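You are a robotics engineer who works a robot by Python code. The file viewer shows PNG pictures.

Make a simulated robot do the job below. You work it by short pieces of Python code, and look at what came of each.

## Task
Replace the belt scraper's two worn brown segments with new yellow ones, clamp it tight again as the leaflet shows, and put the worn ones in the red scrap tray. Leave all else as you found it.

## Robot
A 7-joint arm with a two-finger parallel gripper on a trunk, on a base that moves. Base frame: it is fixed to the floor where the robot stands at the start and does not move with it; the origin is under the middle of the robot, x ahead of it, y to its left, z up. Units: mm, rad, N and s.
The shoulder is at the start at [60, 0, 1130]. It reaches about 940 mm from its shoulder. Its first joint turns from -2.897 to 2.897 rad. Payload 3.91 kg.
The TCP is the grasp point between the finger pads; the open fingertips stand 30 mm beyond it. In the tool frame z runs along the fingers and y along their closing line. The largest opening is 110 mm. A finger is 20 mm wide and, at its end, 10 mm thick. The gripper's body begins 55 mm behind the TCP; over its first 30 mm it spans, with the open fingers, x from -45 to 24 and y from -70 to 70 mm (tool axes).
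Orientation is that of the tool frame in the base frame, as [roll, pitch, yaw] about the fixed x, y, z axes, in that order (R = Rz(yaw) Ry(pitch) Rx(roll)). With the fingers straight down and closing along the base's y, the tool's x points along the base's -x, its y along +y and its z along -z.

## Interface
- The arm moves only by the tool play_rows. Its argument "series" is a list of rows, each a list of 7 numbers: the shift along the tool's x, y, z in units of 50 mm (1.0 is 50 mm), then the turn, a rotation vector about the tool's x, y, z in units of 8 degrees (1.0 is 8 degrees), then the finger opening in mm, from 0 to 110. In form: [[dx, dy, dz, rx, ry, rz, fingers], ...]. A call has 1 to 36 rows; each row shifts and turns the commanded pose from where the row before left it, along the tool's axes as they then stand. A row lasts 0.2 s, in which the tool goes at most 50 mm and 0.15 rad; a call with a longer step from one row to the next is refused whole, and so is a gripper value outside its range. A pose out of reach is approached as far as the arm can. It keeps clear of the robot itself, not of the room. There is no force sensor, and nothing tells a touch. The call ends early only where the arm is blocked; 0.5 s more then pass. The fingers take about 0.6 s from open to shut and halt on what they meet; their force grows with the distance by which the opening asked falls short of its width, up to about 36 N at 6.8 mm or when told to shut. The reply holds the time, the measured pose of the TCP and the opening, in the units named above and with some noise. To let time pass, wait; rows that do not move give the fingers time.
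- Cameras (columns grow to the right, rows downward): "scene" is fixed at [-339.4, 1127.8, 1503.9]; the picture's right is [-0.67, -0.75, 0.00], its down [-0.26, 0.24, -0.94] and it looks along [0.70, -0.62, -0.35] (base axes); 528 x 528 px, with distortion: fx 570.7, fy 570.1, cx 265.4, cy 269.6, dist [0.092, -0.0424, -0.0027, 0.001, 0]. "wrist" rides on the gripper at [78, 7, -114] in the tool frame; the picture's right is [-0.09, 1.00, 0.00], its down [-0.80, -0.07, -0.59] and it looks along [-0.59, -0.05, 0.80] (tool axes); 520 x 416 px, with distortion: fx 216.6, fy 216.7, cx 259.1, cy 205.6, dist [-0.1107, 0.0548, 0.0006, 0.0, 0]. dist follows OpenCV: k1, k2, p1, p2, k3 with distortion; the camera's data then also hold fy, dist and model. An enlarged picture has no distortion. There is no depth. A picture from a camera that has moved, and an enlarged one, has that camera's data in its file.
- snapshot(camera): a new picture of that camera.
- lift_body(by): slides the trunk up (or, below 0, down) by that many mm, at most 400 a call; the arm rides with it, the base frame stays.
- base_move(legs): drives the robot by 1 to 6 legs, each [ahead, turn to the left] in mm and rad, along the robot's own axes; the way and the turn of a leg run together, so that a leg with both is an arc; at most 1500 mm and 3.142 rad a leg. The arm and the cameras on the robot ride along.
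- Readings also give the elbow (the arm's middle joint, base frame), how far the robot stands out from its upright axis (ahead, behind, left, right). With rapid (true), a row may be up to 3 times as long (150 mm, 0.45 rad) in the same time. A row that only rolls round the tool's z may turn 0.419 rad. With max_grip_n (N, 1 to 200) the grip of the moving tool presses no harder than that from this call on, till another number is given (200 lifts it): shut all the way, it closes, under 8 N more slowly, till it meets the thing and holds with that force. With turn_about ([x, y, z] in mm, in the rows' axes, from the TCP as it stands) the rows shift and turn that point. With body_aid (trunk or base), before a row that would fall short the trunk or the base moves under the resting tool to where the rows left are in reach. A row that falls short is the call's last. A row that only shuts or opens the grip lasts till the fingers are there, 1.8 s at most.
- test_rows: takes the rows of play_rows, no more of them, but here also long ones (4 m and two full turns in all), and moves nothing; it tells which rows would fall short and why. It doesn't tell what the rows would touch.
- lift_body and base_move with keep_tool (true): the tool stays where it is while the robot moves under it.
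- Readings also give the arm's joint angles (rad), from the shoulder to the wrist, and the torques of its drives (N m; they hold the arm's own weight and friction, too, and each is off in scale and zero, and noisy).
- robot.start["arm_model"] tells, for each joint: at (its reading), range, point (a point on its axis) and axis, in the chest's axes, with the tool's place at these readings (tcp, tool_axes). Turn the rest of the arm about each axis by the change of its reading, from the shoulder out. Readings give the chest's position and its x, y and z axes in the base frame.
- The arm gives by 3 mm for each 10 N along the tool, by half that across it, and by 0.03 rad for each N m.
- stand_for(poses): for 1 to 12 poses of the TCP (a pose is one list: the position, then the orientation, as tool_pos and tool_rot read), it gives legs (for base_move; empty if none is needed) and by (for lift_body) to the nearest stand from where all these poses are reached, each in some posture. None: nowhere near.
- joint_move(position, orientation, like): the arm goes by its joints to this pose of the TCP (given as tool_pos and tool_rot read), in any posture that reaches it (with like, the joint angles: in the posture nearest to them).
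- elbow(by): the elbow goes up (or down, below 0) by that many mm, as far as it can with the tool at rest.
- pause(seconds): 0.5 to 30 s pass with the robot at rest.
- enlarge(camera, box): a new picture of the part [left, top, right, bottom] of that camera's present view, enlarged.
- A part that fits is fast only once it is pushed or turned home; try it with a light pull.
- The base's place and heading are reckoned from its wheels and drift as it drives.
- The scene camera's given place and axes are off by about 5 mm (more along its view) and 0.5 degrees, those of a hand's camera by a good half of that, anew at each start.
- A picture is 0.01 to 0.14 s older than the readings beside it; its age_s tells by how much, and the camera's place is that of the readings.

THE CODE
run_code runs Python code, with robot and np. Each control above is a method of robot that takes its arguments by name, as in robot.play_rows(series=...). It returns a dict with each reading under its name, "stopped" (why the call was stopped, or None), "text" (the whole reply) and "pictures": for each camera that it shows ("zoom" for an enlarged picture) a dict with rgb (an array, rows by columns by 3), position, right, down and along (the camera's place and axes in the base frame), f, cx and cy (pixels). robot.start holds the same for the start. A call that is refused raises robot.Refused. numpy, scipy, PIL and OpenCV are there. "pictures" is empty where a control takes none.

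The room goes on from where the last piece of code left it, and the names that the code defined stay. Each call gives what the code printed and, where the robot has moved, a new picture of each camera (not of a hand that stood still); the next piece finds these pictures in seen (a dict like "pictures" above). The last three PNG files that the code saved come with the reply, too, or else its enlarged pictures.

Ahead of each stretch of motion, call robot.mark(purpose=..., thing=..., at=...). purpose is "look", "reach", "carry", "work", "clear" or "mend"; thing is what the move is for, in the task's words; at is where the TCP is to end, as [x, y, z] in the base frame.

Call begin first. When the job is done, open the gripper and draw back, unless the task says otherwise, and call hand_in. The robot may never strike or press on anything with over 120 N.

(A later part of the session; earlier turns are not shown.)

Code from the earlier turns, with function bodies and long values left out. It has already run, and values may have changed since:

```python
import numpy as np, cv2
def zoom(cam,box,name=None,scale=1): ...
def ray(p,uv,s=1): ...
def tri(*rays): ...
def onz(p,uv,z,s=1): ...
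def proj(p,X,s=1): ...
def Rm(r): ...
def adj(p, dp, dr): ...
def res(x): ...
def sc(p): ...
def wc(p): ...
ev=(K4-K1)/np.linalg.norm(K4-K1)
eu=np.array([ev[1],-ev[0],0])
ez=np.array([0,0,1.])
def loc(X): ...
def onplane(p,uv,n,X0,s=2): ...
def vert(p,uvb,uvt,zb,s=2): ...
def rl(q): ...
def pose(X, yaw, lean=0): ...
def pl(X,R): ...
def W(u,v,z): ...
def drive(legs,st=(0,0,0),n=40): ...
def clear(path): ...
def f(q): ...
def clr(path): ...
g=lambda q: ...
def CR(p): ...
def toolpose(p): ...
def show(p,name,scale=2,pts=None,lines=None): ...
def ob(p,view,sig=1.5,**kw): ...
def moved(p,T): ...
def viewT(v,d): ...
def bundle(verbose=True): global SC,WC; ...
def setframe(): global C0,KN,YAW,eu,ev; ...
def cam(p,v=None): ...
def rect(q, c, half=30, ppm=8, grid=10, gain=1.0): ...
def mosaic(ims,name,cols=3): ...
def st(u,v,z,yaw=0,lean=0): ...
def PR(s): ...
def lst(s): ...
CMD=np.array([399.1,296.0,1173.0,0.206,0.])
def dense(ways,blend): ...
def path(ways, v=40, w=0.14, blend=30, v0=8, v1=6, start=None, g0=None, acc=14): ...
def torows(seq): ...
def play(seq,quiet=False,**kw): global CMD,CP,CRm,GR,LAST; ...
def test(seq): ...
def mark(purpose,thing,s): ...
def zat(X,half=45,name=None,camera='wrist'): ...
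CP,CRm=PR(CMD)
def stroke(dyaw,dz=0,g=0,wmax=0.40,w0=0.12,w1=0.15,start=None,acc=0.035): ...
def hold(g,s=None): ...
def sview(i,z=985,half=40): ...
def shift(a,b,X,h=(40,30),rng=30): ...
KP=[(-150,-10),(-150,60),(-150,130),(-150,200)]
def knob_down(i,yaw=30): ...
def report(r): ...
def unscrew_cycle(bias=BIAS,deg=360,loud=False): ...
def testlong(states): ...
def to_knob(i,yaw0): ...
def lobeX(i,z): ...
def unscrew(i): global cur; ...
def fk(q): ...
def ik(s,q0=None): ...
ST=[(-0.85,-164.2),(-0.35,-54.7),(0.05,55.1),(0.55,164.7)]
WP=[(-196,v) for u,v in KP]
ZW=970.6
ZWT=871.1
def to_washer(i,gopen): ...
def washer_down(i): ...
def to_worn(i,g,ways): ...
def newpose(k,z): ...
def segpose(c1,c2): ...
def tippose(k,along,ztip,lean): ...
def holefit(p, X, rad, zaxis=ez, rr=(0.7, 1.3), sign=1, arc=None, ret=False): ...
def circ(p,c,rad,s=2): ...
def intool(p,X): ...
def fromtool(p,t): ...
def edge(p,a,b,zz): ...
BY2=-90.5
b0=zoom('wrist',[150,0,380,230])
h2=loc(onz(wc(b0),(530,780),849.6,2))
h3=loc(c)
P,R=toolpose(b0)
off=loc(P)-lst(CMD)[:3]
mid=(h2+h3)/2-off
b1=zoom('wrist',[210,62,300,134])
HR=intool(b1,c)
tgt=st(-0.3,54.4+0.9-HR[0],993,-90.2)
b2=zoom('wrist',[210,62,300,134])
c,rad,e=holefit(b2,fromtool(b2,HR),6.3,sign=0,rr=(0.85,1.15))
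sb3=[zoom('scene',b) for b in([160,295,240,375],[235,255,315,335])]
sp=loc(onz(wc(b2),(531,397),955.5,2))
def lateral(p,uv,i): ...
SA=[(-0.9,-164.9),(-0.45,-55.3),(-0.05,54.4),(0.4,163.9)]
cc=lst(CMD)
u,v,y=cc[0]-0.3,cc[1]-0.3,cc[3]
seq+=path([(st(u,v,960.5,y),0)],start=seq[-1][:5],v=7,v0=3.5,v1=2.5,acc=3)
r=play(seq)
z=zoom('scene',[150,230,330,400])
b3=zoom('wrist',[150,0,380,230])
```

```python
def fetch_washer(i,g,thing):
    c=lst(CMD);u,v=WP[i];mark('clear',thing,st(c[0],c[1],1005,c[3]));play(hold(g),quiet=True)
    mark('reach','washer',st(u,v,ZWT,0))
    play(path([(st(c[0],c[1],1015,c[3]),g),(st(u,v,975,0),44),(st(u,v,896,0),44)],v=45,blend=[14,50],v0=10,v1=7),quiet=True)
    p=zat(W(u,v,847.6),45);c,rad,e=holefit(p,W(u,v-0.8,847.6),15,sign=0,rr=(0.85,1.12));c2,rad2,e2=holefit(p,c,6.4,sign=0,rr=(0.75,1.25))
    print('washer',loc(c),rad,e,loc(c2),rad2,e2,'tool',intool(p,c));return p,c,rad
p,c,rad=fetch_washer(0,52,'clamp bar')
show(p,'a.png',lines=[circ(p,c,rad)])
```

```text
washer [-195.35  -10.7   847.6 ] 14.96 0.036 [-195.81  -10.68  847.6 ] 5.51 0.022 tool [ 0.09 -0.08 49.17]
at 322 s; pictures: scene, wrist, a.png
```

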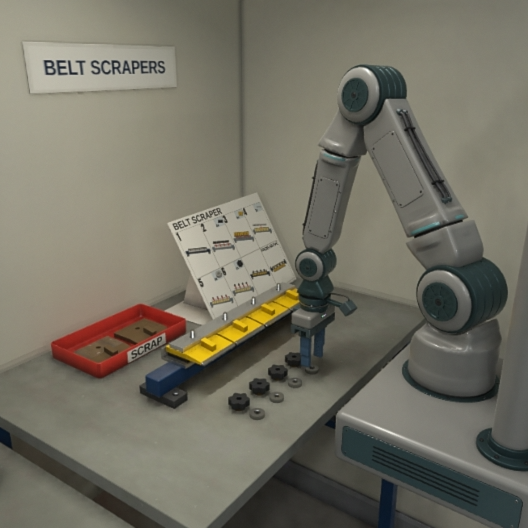

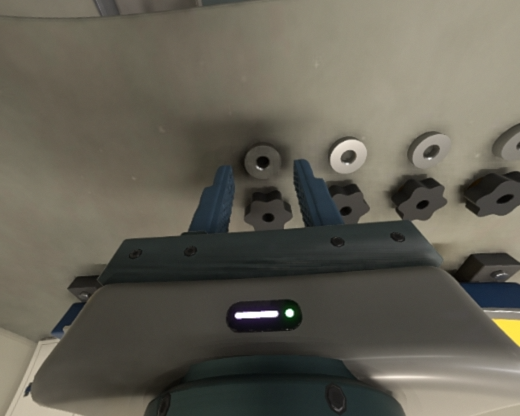

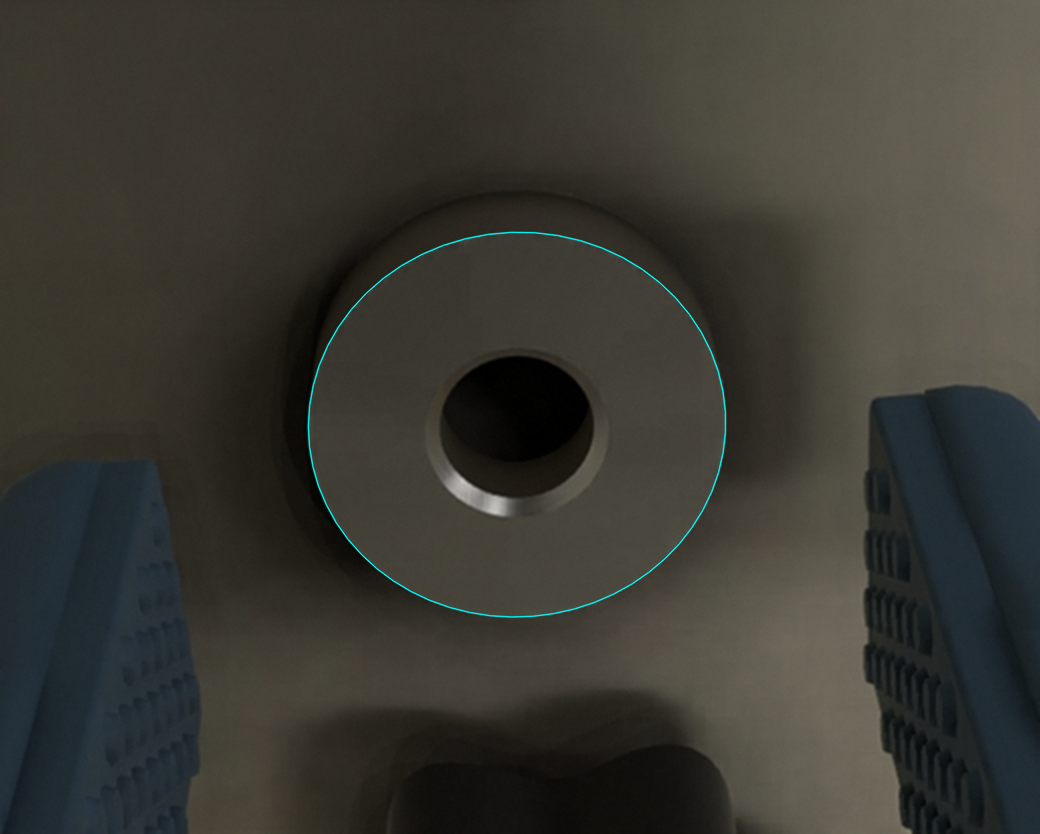

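```python
def carry_washer(i,t):
    c=lst(CMD);assert np.abs(t[:2]).max()<4
    tgt=st(c[0]-t[0],c[1]+t[1],ZWT,0)
    play(path([(tgt,44)],v=14,v0=8,v1=3,acc=6),quiet=True);r=play(hold(0),quiet=True);assert 27<r['gripper_width']<31,r['gripper_width']
    p=zat(tgt[:3]-[0,0,23.5],45);c,rad,e=holefit(p,fromtool(p,[0,0,0])*[1,1,0]+[0,0,847.6],15,sign=0,rr=(0.85,1.12));h=intool(p,c);print('in hand',h,rad,e)
    hx=float(np.clip(h[0],-1.5,1.5));cc=lst(CMD);u,v=ST[i];tgt=st(u+hx,v,990,0);mark('carry','washer',st(u+hx,v,ZW,0))
    play(path([(st(cc[0],cc[1],900,0),0),(st(cc[0]+25,cc[1]+(v-cc[1])*0.2,1010,0),0),(tgt+[0,0,20,0,0],0),(tgt,0)],v=42,blend=[10,50,12],v0=6,v1=3,acc=10))
    p=zat(fromtool(p,[0,0,0])*0+tgt[:3]-[0,0,25],45);c,rad,e=holefit(p,fromtool(p,h),15,sign=0,rr=(0.85,1.12));print('washer',loc(c),rad,e,intool(p,c),'stud',SA[i])
    show(p,'a.png',lines=[circ(p,c,rad),circ(p,W(*SA[i],955.5),4.0)]);z=sview(i,962,25);show(z,'b.png');return p,c,z
p,c,z=carry_washer(0,intool(p,c))
```

```text
in hand [ 0.03 -0.11 24.15] 14.92 0.03
t=327.3 cmd [  -0.82 -164.2   990.      0.      0.  ] err [-0.74 -1.87  0.3 ] [-0.41 -2.   -3.09] | cam [-1.22 -1.95  0.14] [ 0.16 -1.78 -2.18]
   grip 29.0 q [0.567, 0.702, 0.257, 1.611, -0.218, 0.857, -0.239] tq [0.76, -22.35, 2.69, -6.39, 0.09, -0.12, -0.11] trunk 35.0 
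washer [  -2.04 -166.2   965.99] 14.9 0.142 [ 0.04 -0.05 24.15] stud (-0.9, -164.9)
at 327 s; pictures: scene, wrist, a.png, b.png
```

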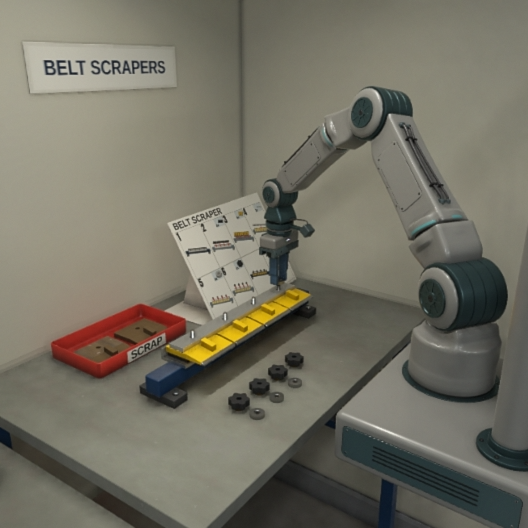

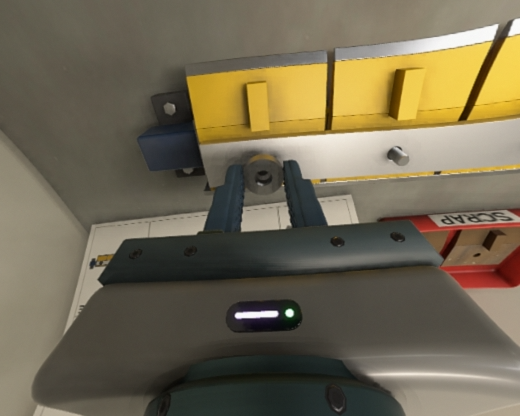

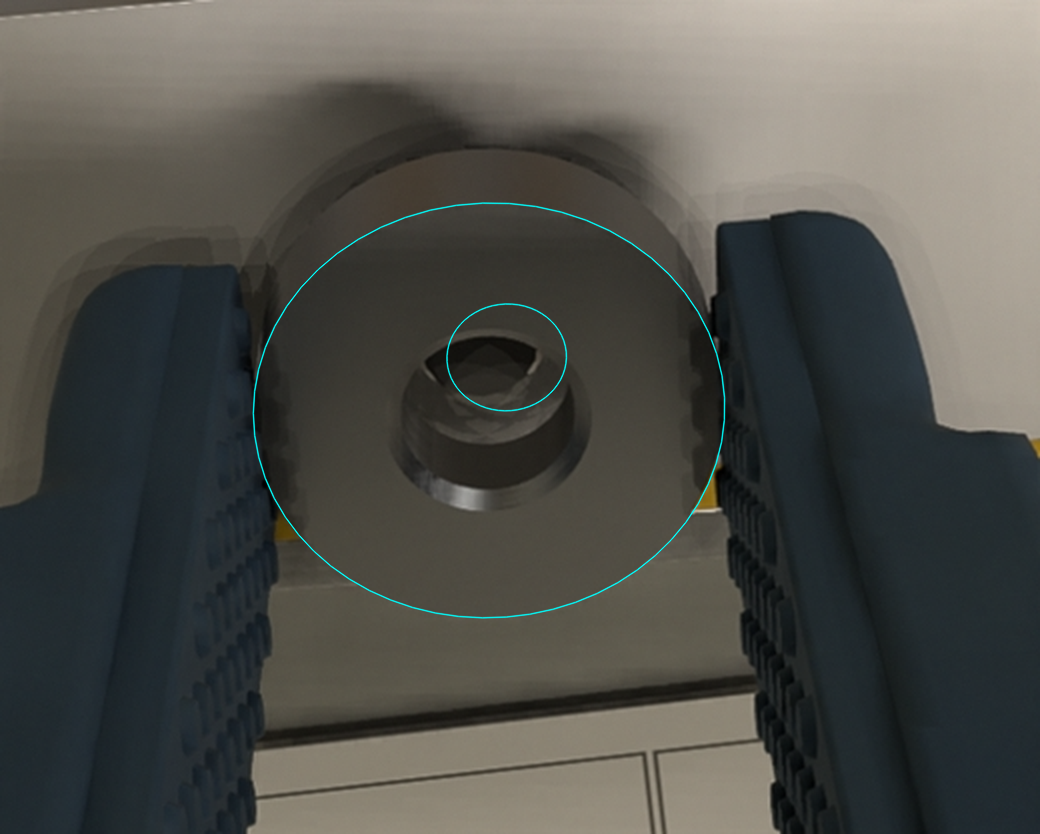

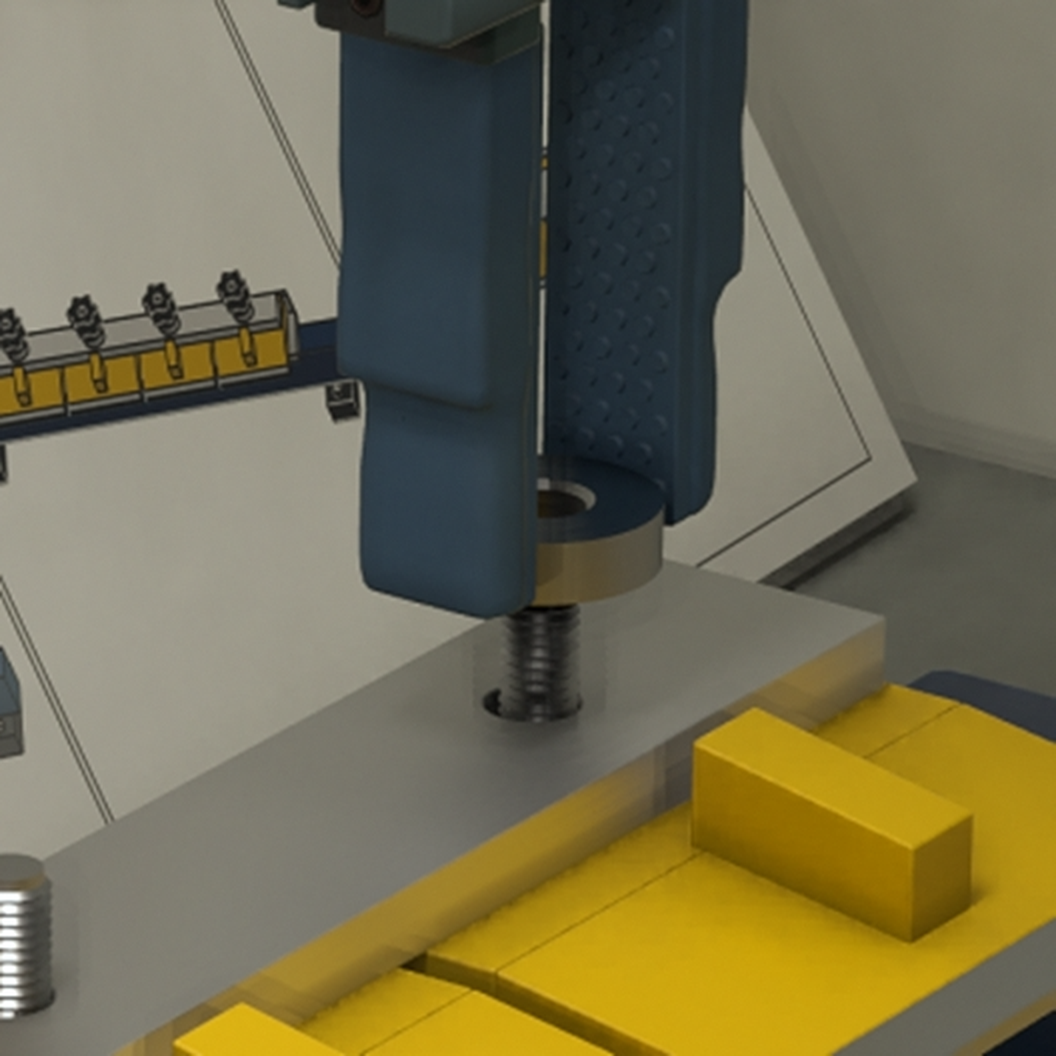

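```python
def lower_washer(du=0,dv=0):
    cc=lst(CMD);u,v=cc[0]+du,cc[1]+dv
    seq=path([(st(u,v,988.5,0),0),(st(u,v,983,0),0)],v=3.5,blend=0.5,v0=2.5,v1=3.5,acc=2)
    seq+=path([(st(u,v,970.4,0),0)],start=seq[-1][:5],v=6,v0=3.5,v1=2.5,acc=3)
    r=play(seq);assert abs(r['tool_pos'][2]-970.8)<2.5
lower_washer(0.3,0)
p,c,rad=fetch_washer(1,44,'washer')
z0=sview(0,945,25);show(z0,'c.png')
p,c,z=carry_washer(1,intool(p,c))
```

```text
t=328.8 cmd [  -0.52 -164.2   970.4     0.      0.  ] err [-1.05 -2.38  0.3 ] [-0.41 -2.   -3.09] | cam [ 0.39 -0.9   1.23] [ 1.06 -3.09 -3.29]
   grip 29.0 q [0.559, 0.733, 0.248, 1.616, -0.225, 0.819, -0.232] tq [-0.18, -22.29, 2.54, -5.64, 0.04, -0.18, -0.04] trunk 35.0 
washer [-195.29   58.29  847.6 ] 14.95 0.026 [-195.77   58.33  847.6 ] 5.51 0.021 tool [-1.7  -0.81 50.46]
in hand [ 1.78 -0.07 22.98] 14.8 0.048
t=337.4 cmd [  1.15 -54.7  990.     0.     0.  ] err [-0.02 -2.09  0.3 ] [-0.41  0.   -3.09] | cam [ 0.73 -0.45  0.16] [ 1.15 -2.13 -3.11]
   grip 29.0 q [0.412, 0.642, 0.297, 1.737, -0.248, 0.799, -0.01] tq [0.37, -20.51, 2.4, -6.37, 0.05, -0.1, -0.08] trunk 35.0 
washer [  0.14 -55.2  967.17] 14.78 0.035 [ 1.79 -0.08 22.98] stud (-0.45, -55.3)
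at 337 s; pictures: scene, wrist, c.png, a.png, b.png
```

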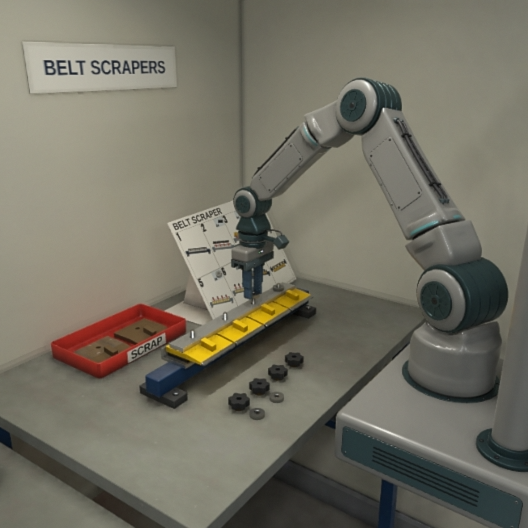

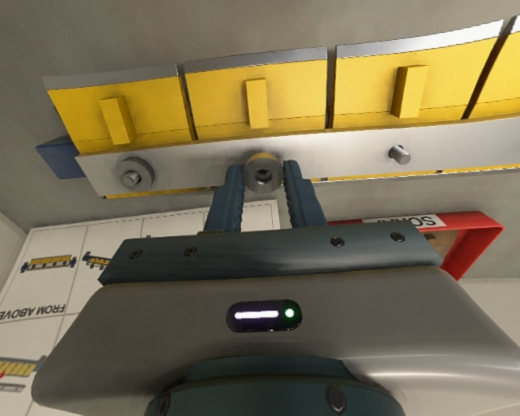

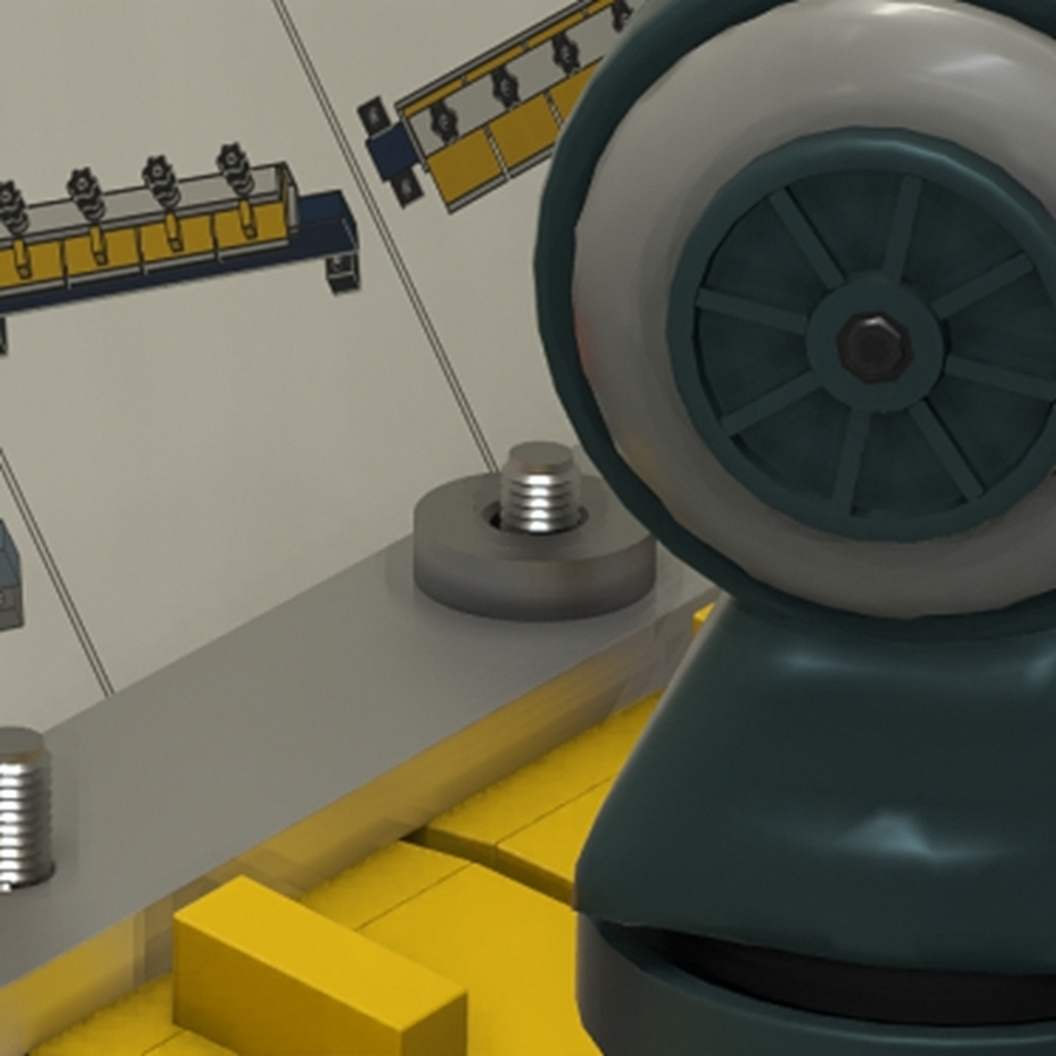

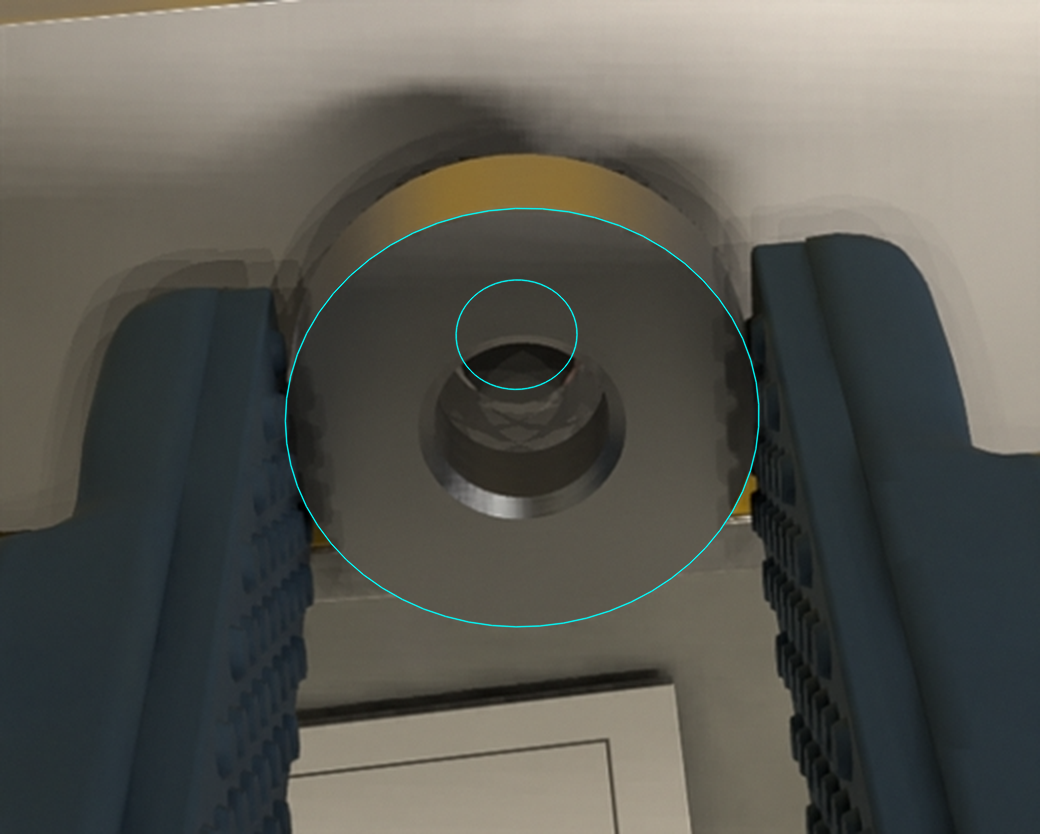

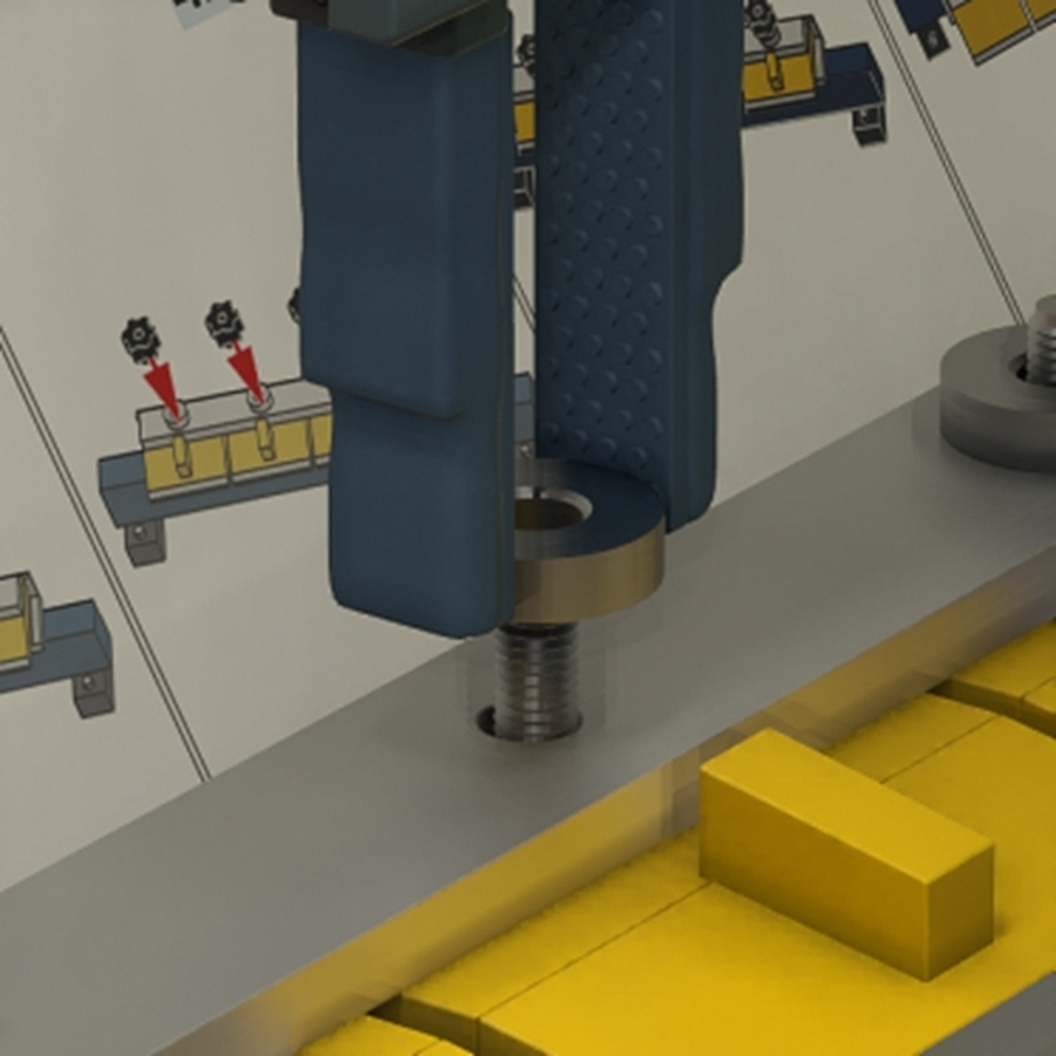

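```python
lower_washer(0,0)
p,c,rad=fetch_washer(2,44,'washer')
t=intool(p,c);p,c,z=carry_washer(2,t*0.4 if np.abs(t[:2]).max()<2.5 else t)
```

```text
t=338.8 cmd [  1.15 -54.7  970.4    0.     0.  ] err [-0.31 -1.1   1.6 ] [-0.41  0.   -3.09] | cam [-0.61 -0.19  2.33] [-0.23 -0.39 -2.41]
   grip 29.0 q [0.401, 0.672, 0.284, 1.745, -0.257, 0.761, -0.002] tq [0.33, -20.84, 2.94, -5.47, 0.1, -0.15, -0.08] trunk 35.0 
washer [-194.55  129.43  847.6 ] 14.94 0.018 [-195.03  129.45  847.6 ] 5.5 0.026 tool [-0.37 -0.33 49.24]
in hand [-0.22 -0.09 23.73] 14.87 0.039
t=347.3 cmd [ -0.17  55.1  990.     0.     0.  ] err [ 0.68 -0.94  0.3 ] [-0.41 -2.   -3.09] | cam [-0.36 -1.75  2.16] [-0.57 -0.67 -3.85]
   grip 28.8 q [0.229, 0.62, 0.326, 1.787, -0.267, 0.778, 0.22] tq [-0.18, -19.67, 2.58, -6.43, 0.01, 0.06, -0.13] trunk 35.0 
washer [ -0.3   53.25 968.42] 14.85 0.095 [-0.22 -0.08 23.73] stud (-0.05, 54.4)
at 347 s; pictures: scene, wrist, a.png, b.png
```

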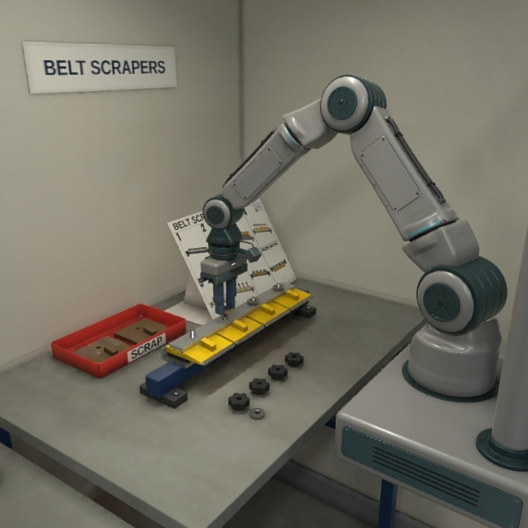

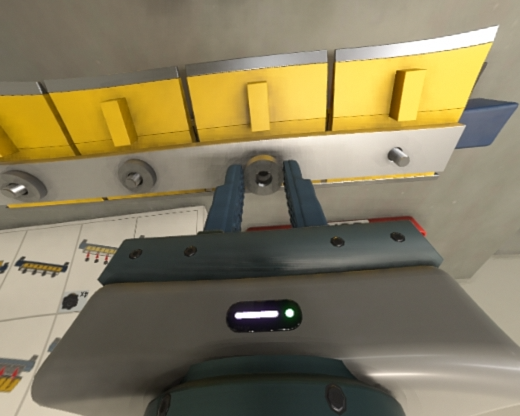

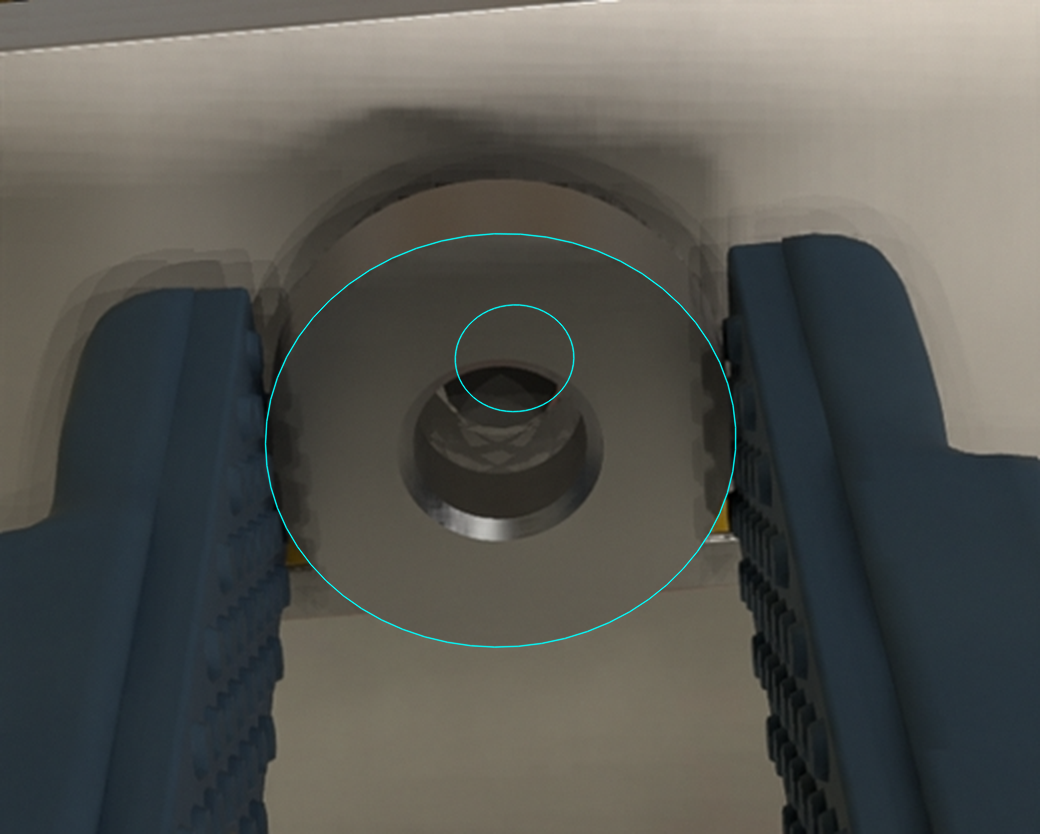

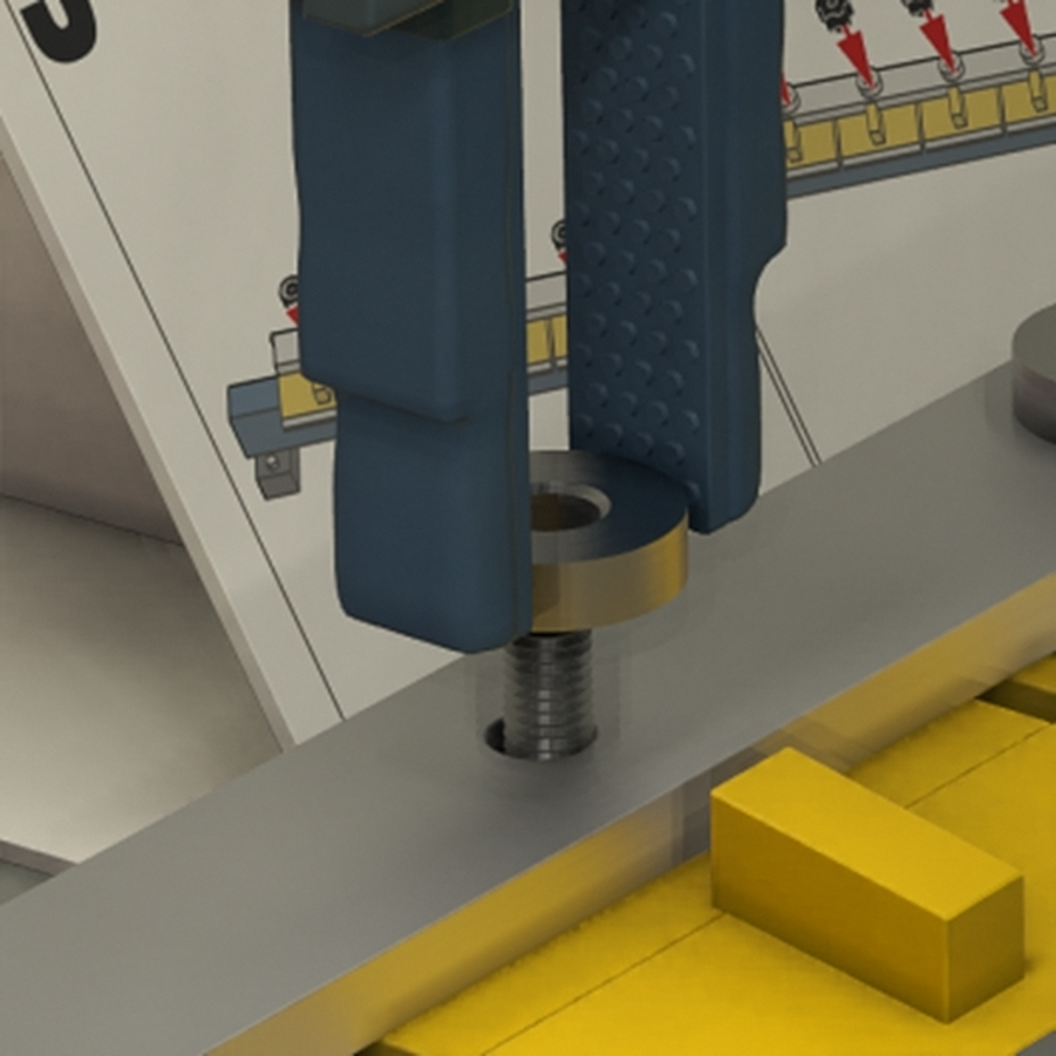

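```python
lower_washer(0.2,0.1)
p,c,rad=fetch_washer(3,44,'washer')
t=intool(p,c);p,c,z=carry_washer(3,t*0.4 if np.abs(t[:2]).max()<2.5 else t)
```

```text
t=348.7 cmd [  0.03  55.2  970.4    0.     0.  ] err [ 0.24 -0.78  0.2 ] [-0.41  0.   -2.09] | cam [-0.54 -0.52  1.4 ] [ 0.03 -1.22 -2.26]
   grip 28.8 q [0.216, 0.653, 0.312, 1.791, -0.281, 0.74, 0.23] tq [0.12, -19.92, 2.35, -5.27, 0.01, -0.06, -0.05] trunk 35.0 
washer [-194.82  200.16  847.6 ] 14.95 0.045 [-195.29  200.18  847.6 ] 5.51 0.021 tool [ 0.05  0.29 48.94]
in hand [ 0.2  -0.13 24.8 ] 14.94 0.037
t=356.5 cmd [  0.75 164.7  990.     0.     0.  ] err [ 0.21 -1.67 -0.1 ] [-0.41  0.   -2.09] | cam [ 0.99 -1.46  0.32] [ 0.76 -1.62 -2.19]
   grip 28.8 q [0.031, 0.651, 0.353, 1.733, -0.295, 0.808, 0.445] tq [0.48, -21.18, 2.94, -5.78, 0.05, -0.04, -0.15] trunk 35.0 
washer [  1.59 163.13 965.52] 14.91 0.053 [ 0.19 -0.13 24.8 ] stud (0.4, 163.9)
at 356 s; pictures: scene, wrist, a.png, b.png
```

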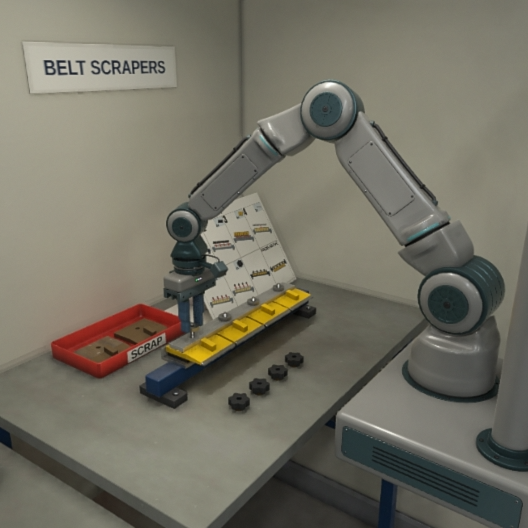

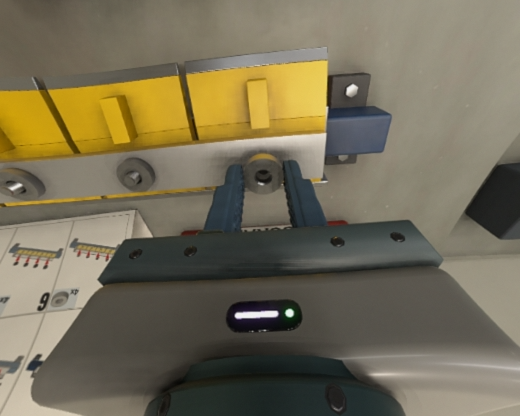

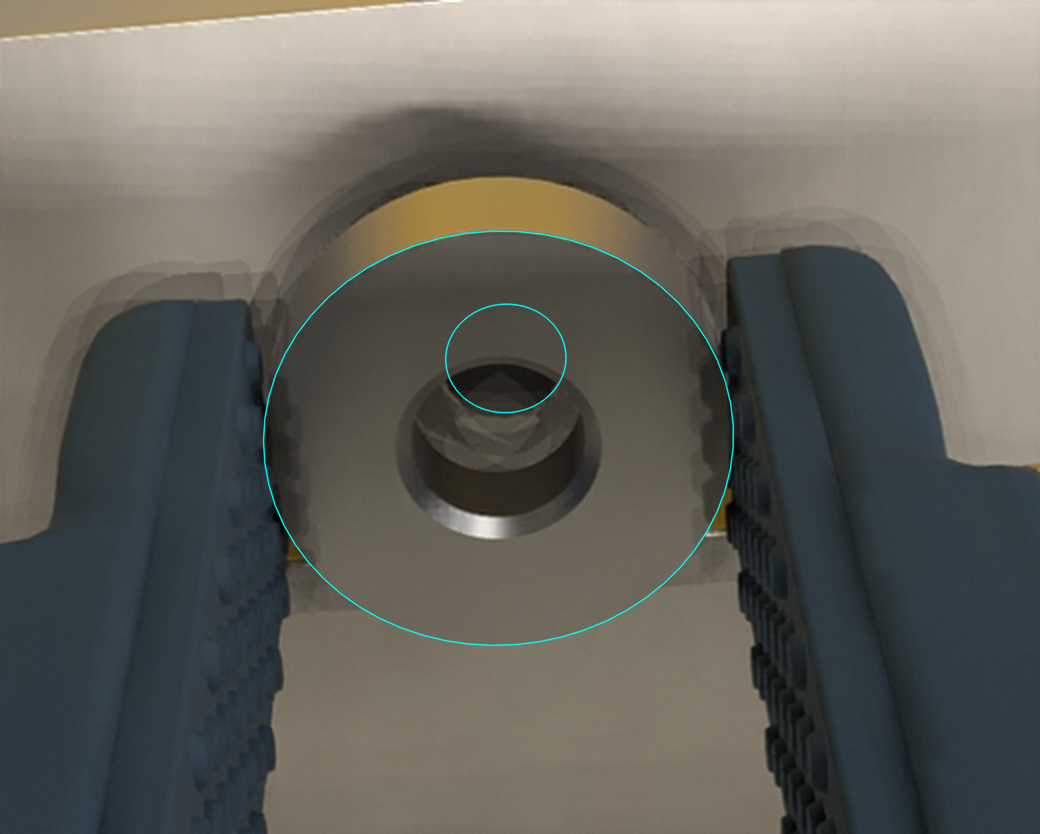

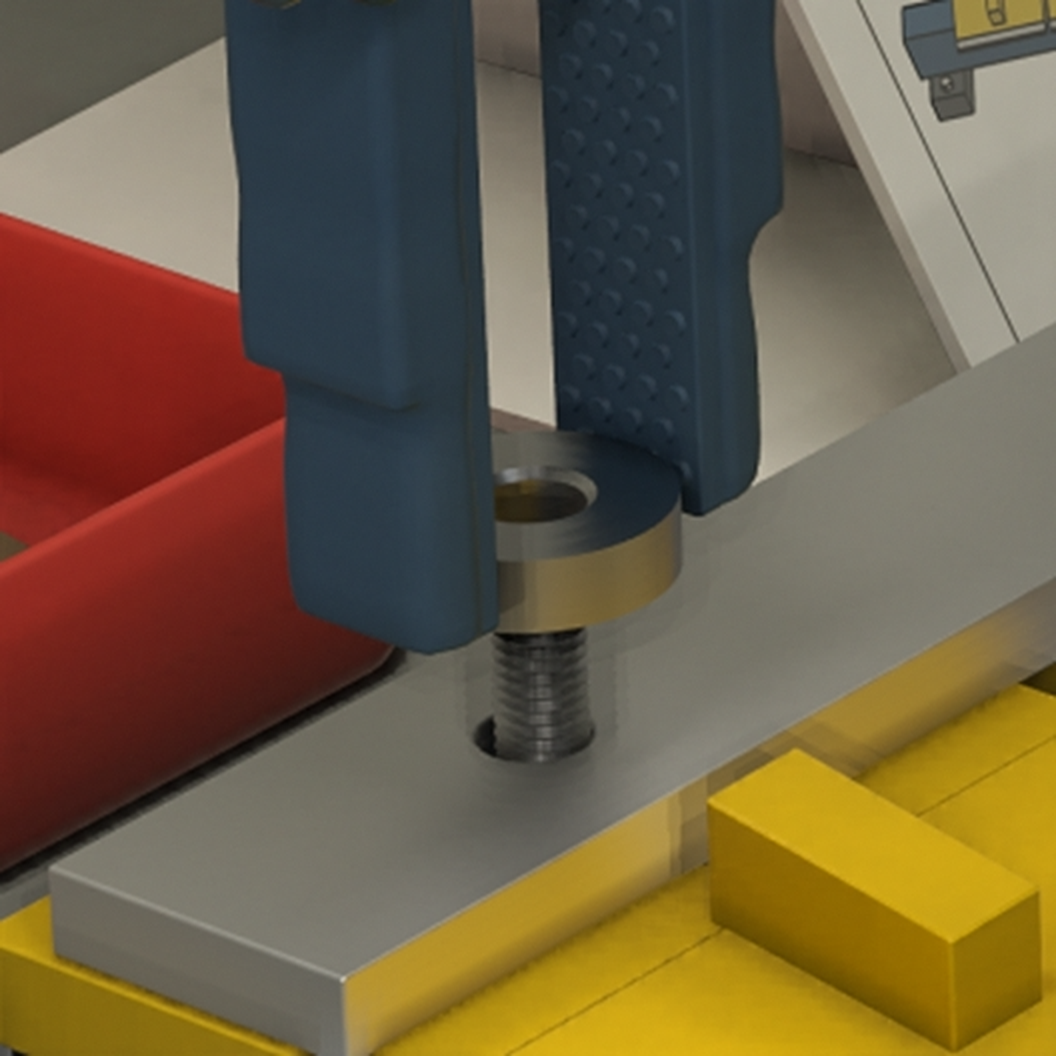

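```python
lower_washer(-0.2,0)
def fetch_knob(i,g,thing,yaw=30):
    c=lst(CMD);u,v=KP[i];mark('clear',thing,st(c[0],c[1],1015,c[3]));play(hold(g),quiet=True)
    mark('reach','star knob',st(u,v,874,yaw))
    play(path([(st(c[0],c[1],1022,c[3]),g),(st(u,v,1005,yaw),54),(st(u,v,904,yaw),54)],v=45,w=0.28,blend=[12,55],v0=10,v1=7),quiet=True)
    p=zat(W(u,v,861.4),50);c,rad,e=holefit(p,W(u,v-1,861.4),5.3,sign=1,rr=(0.6,1.4))
    print('knob',loc(c),rad,e,'tool',intool(p,c));return p,c,rad
p,c,rad=fetch_knob(3,44,'washer')
show(p,'a.png',lines=[circ(p,c,rad)]);z=zoom('scene',[150,240,330,420]);show(z,'b.png')
```

```text
t=357.9 cmd [  0.55 164.7  970.4    0.     0.  ] err [ 1.38 -1.89  1.1 ] [-1.59  0.   -2.09] | cam [-0.57 -2.02  1.92] [-1.28 -1.39 -0.87]
   grip 28.8 q [0.021, 0.681, 0.339, 1.742, -0.307, 0.77, 0.456] tq [0.26, -19.94, 2.44, -6.0, -0.04, -0.19, -0.09] trunk 35.0 
knob [-149.86  199.71  861.4 ] 5.43 0.107 tool [ 1.19  0.39 42.46]
at 361 s; pictures: scene, wrist, a.png, b.png
```

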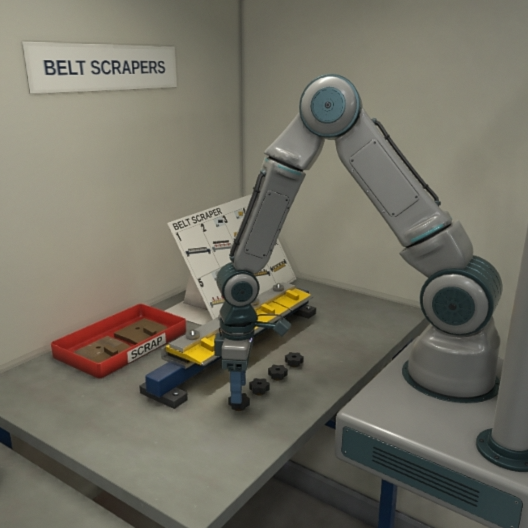

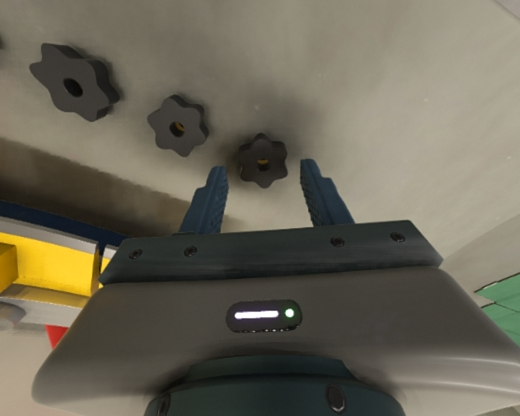

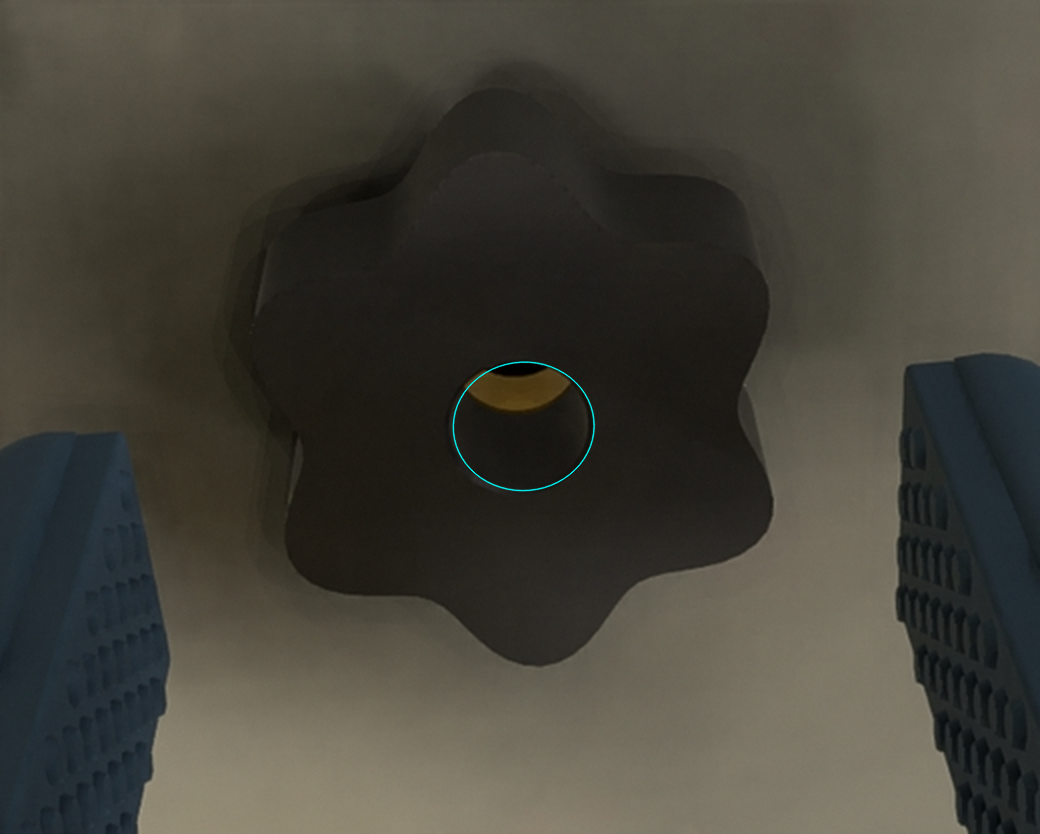

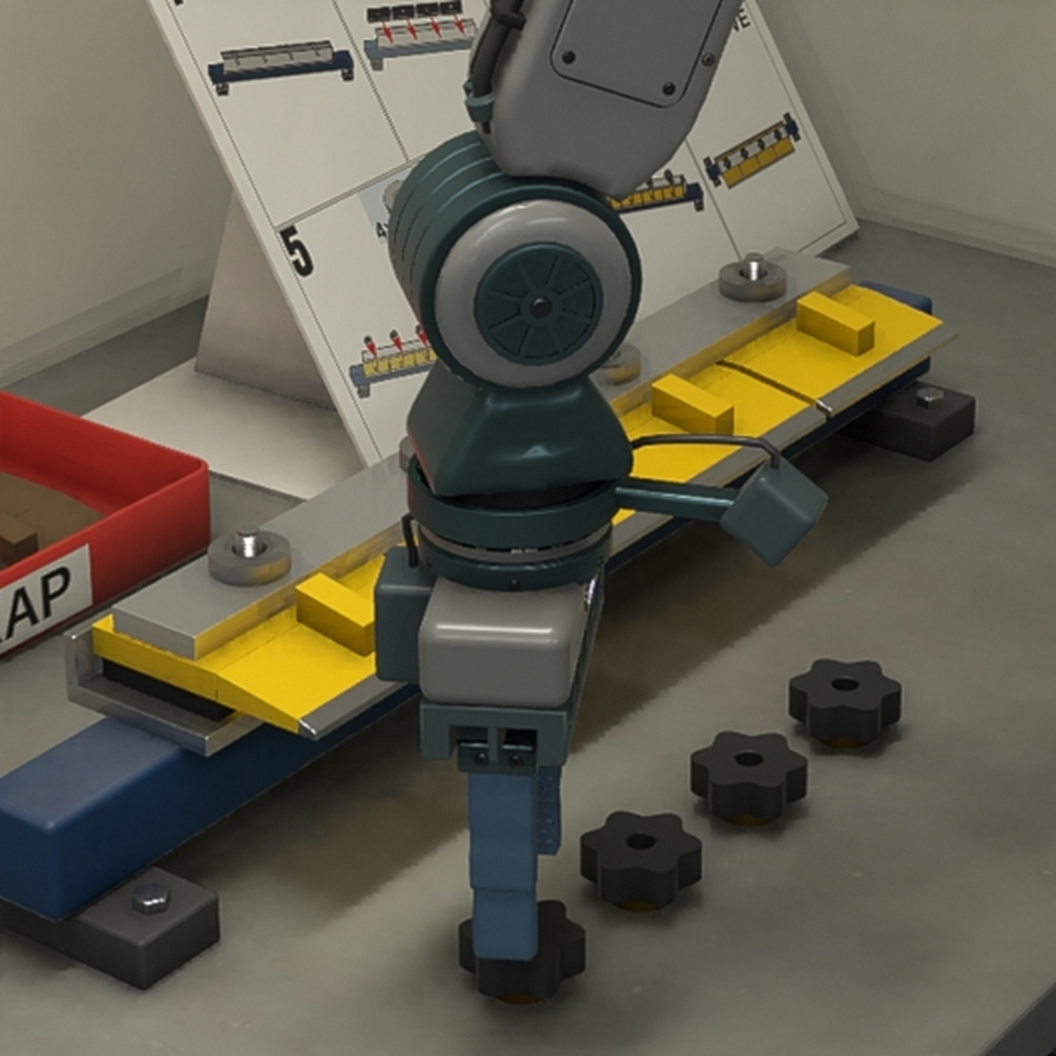

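```python
def starfit(p,X,yaw):
    # the far half of the top outline and the hole, by edge strength
    q=cam(p);g=cv2.GaussianBlur(np.sqrt(p['rgb'].astype(np.float32).mean(2)),(0,0),1.0)
    G=np.hypot(cv2.Sobel(g,cv2.CV_32F,1,0),cv2.Sobel(g,cv2.CV_32F,0,1));G=np.minimum(G,np.percentile(G,97))
    t=np.linspace(0,2*np.pi,120,endpoint=False);ring=np.cos(t)[:,None]*eu+np.sin(t)[:,None]*ev;best=(-1,)
    for rad in(5.1,5.3,5.5):
      for du in np.arange(-2.5,2.51,0.1):
        for dv in np.arange(-2,2.01,0.1):
            uv=proj(q,X+du*eu+dv*ev+rad*ring).astype(np.float32);s=cv2.remap(G,uv[None,:,0],uv[None,:,1],cv2.INTER_LINEAR).mean()
            if s>best[0]:best=(s,X+du*eu+dv*ev,rad)
    return best[1],best[2]
def carry_knob(i,t,y1,du=0,dv=0):
    assert np.abs(t[:2]).max()<4
    tgt=CMD.copy();tgt[:3]+=CRm@np.r_[t[:2],0];tgt[2]=874
    play(path([(tgt,54)],v=14,v0=8,v1=3,acc=6),quiet=True);r=play(hold(0),quiet=True);assert 37<r['gripper_width']<40,r['gripper_width']
    p=zat(tgt[:3]-[0,0,12.6],50);c,rad=starfit(p,fromtool(p,[0,0,12.8]),0);h=intool(p,c);print('in hand',h,rad,r['gripper_width']);show(p,'c.png',lines=[circ(p,c,rad)])
    cc=lst(CMD);u,v=ST[i];tgt=st(u+du,v+dv,992.5,y1);tgt[:3]-=PR(tgt)[1]@[np.clip(h[0],-1.2,1.2),0,0];mark('carry','star knob',tgt-[0,0,5,0,0])
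    play(path([(st(cc[0],cc[1],905,cc[3]),0),(st(cc[0]+5,cc[1]+(v-cc[1])*0.2,1015,cc[3]+(y1-cc[3])*0.3),0),(tgt+[0,0,22,0,0],0),(tgt,0)],v=42,w=0.28,blend=[10,45,12],v0=6,v1=3,acc=10))
    p=zoom('wrist',[170,90,360,242]);c=fromtool(p,h);print('knob',loc(c),'stud',SA[i])
    show(p,'a.png',lines=[circ(p,c,rad),circ(p,W(*SA[i],947.2),15),circ(p,W(*SA[i],939.2),15)]);z=sview(i,962,25);show(z,'b.png');return p,h,z
p,h,z=carry_knob(3,intool(p,c)*[0.8,0.3,0],210,-0.4,-0.3)
```

```text
in hand [ 0.41 -0.11 12.8 ] 5.3 38.4
t=367.0 cmd [ -0.2 164.2 992.5 210.    0. ] err [0.89 0.33 1.1 ] [ 2.12  3.52 -6.28] | cam [1.21 0.21 1.22] [ 0.92  4.88 -6.89]
   grip 38.4 q [0.517, 0.988, 1.154, 1.735, -0.998, 1.133, -2.716] tq [0.55, -19.99, 8.95, -3.93, -0.02, -0.15, -0.06] trunk 35.0 
knob [  1.24 164.72 980.92] stud (0.4, 163.9)
at 367 s; pictures: scene, wrist, c.png, a.png, b.png
```

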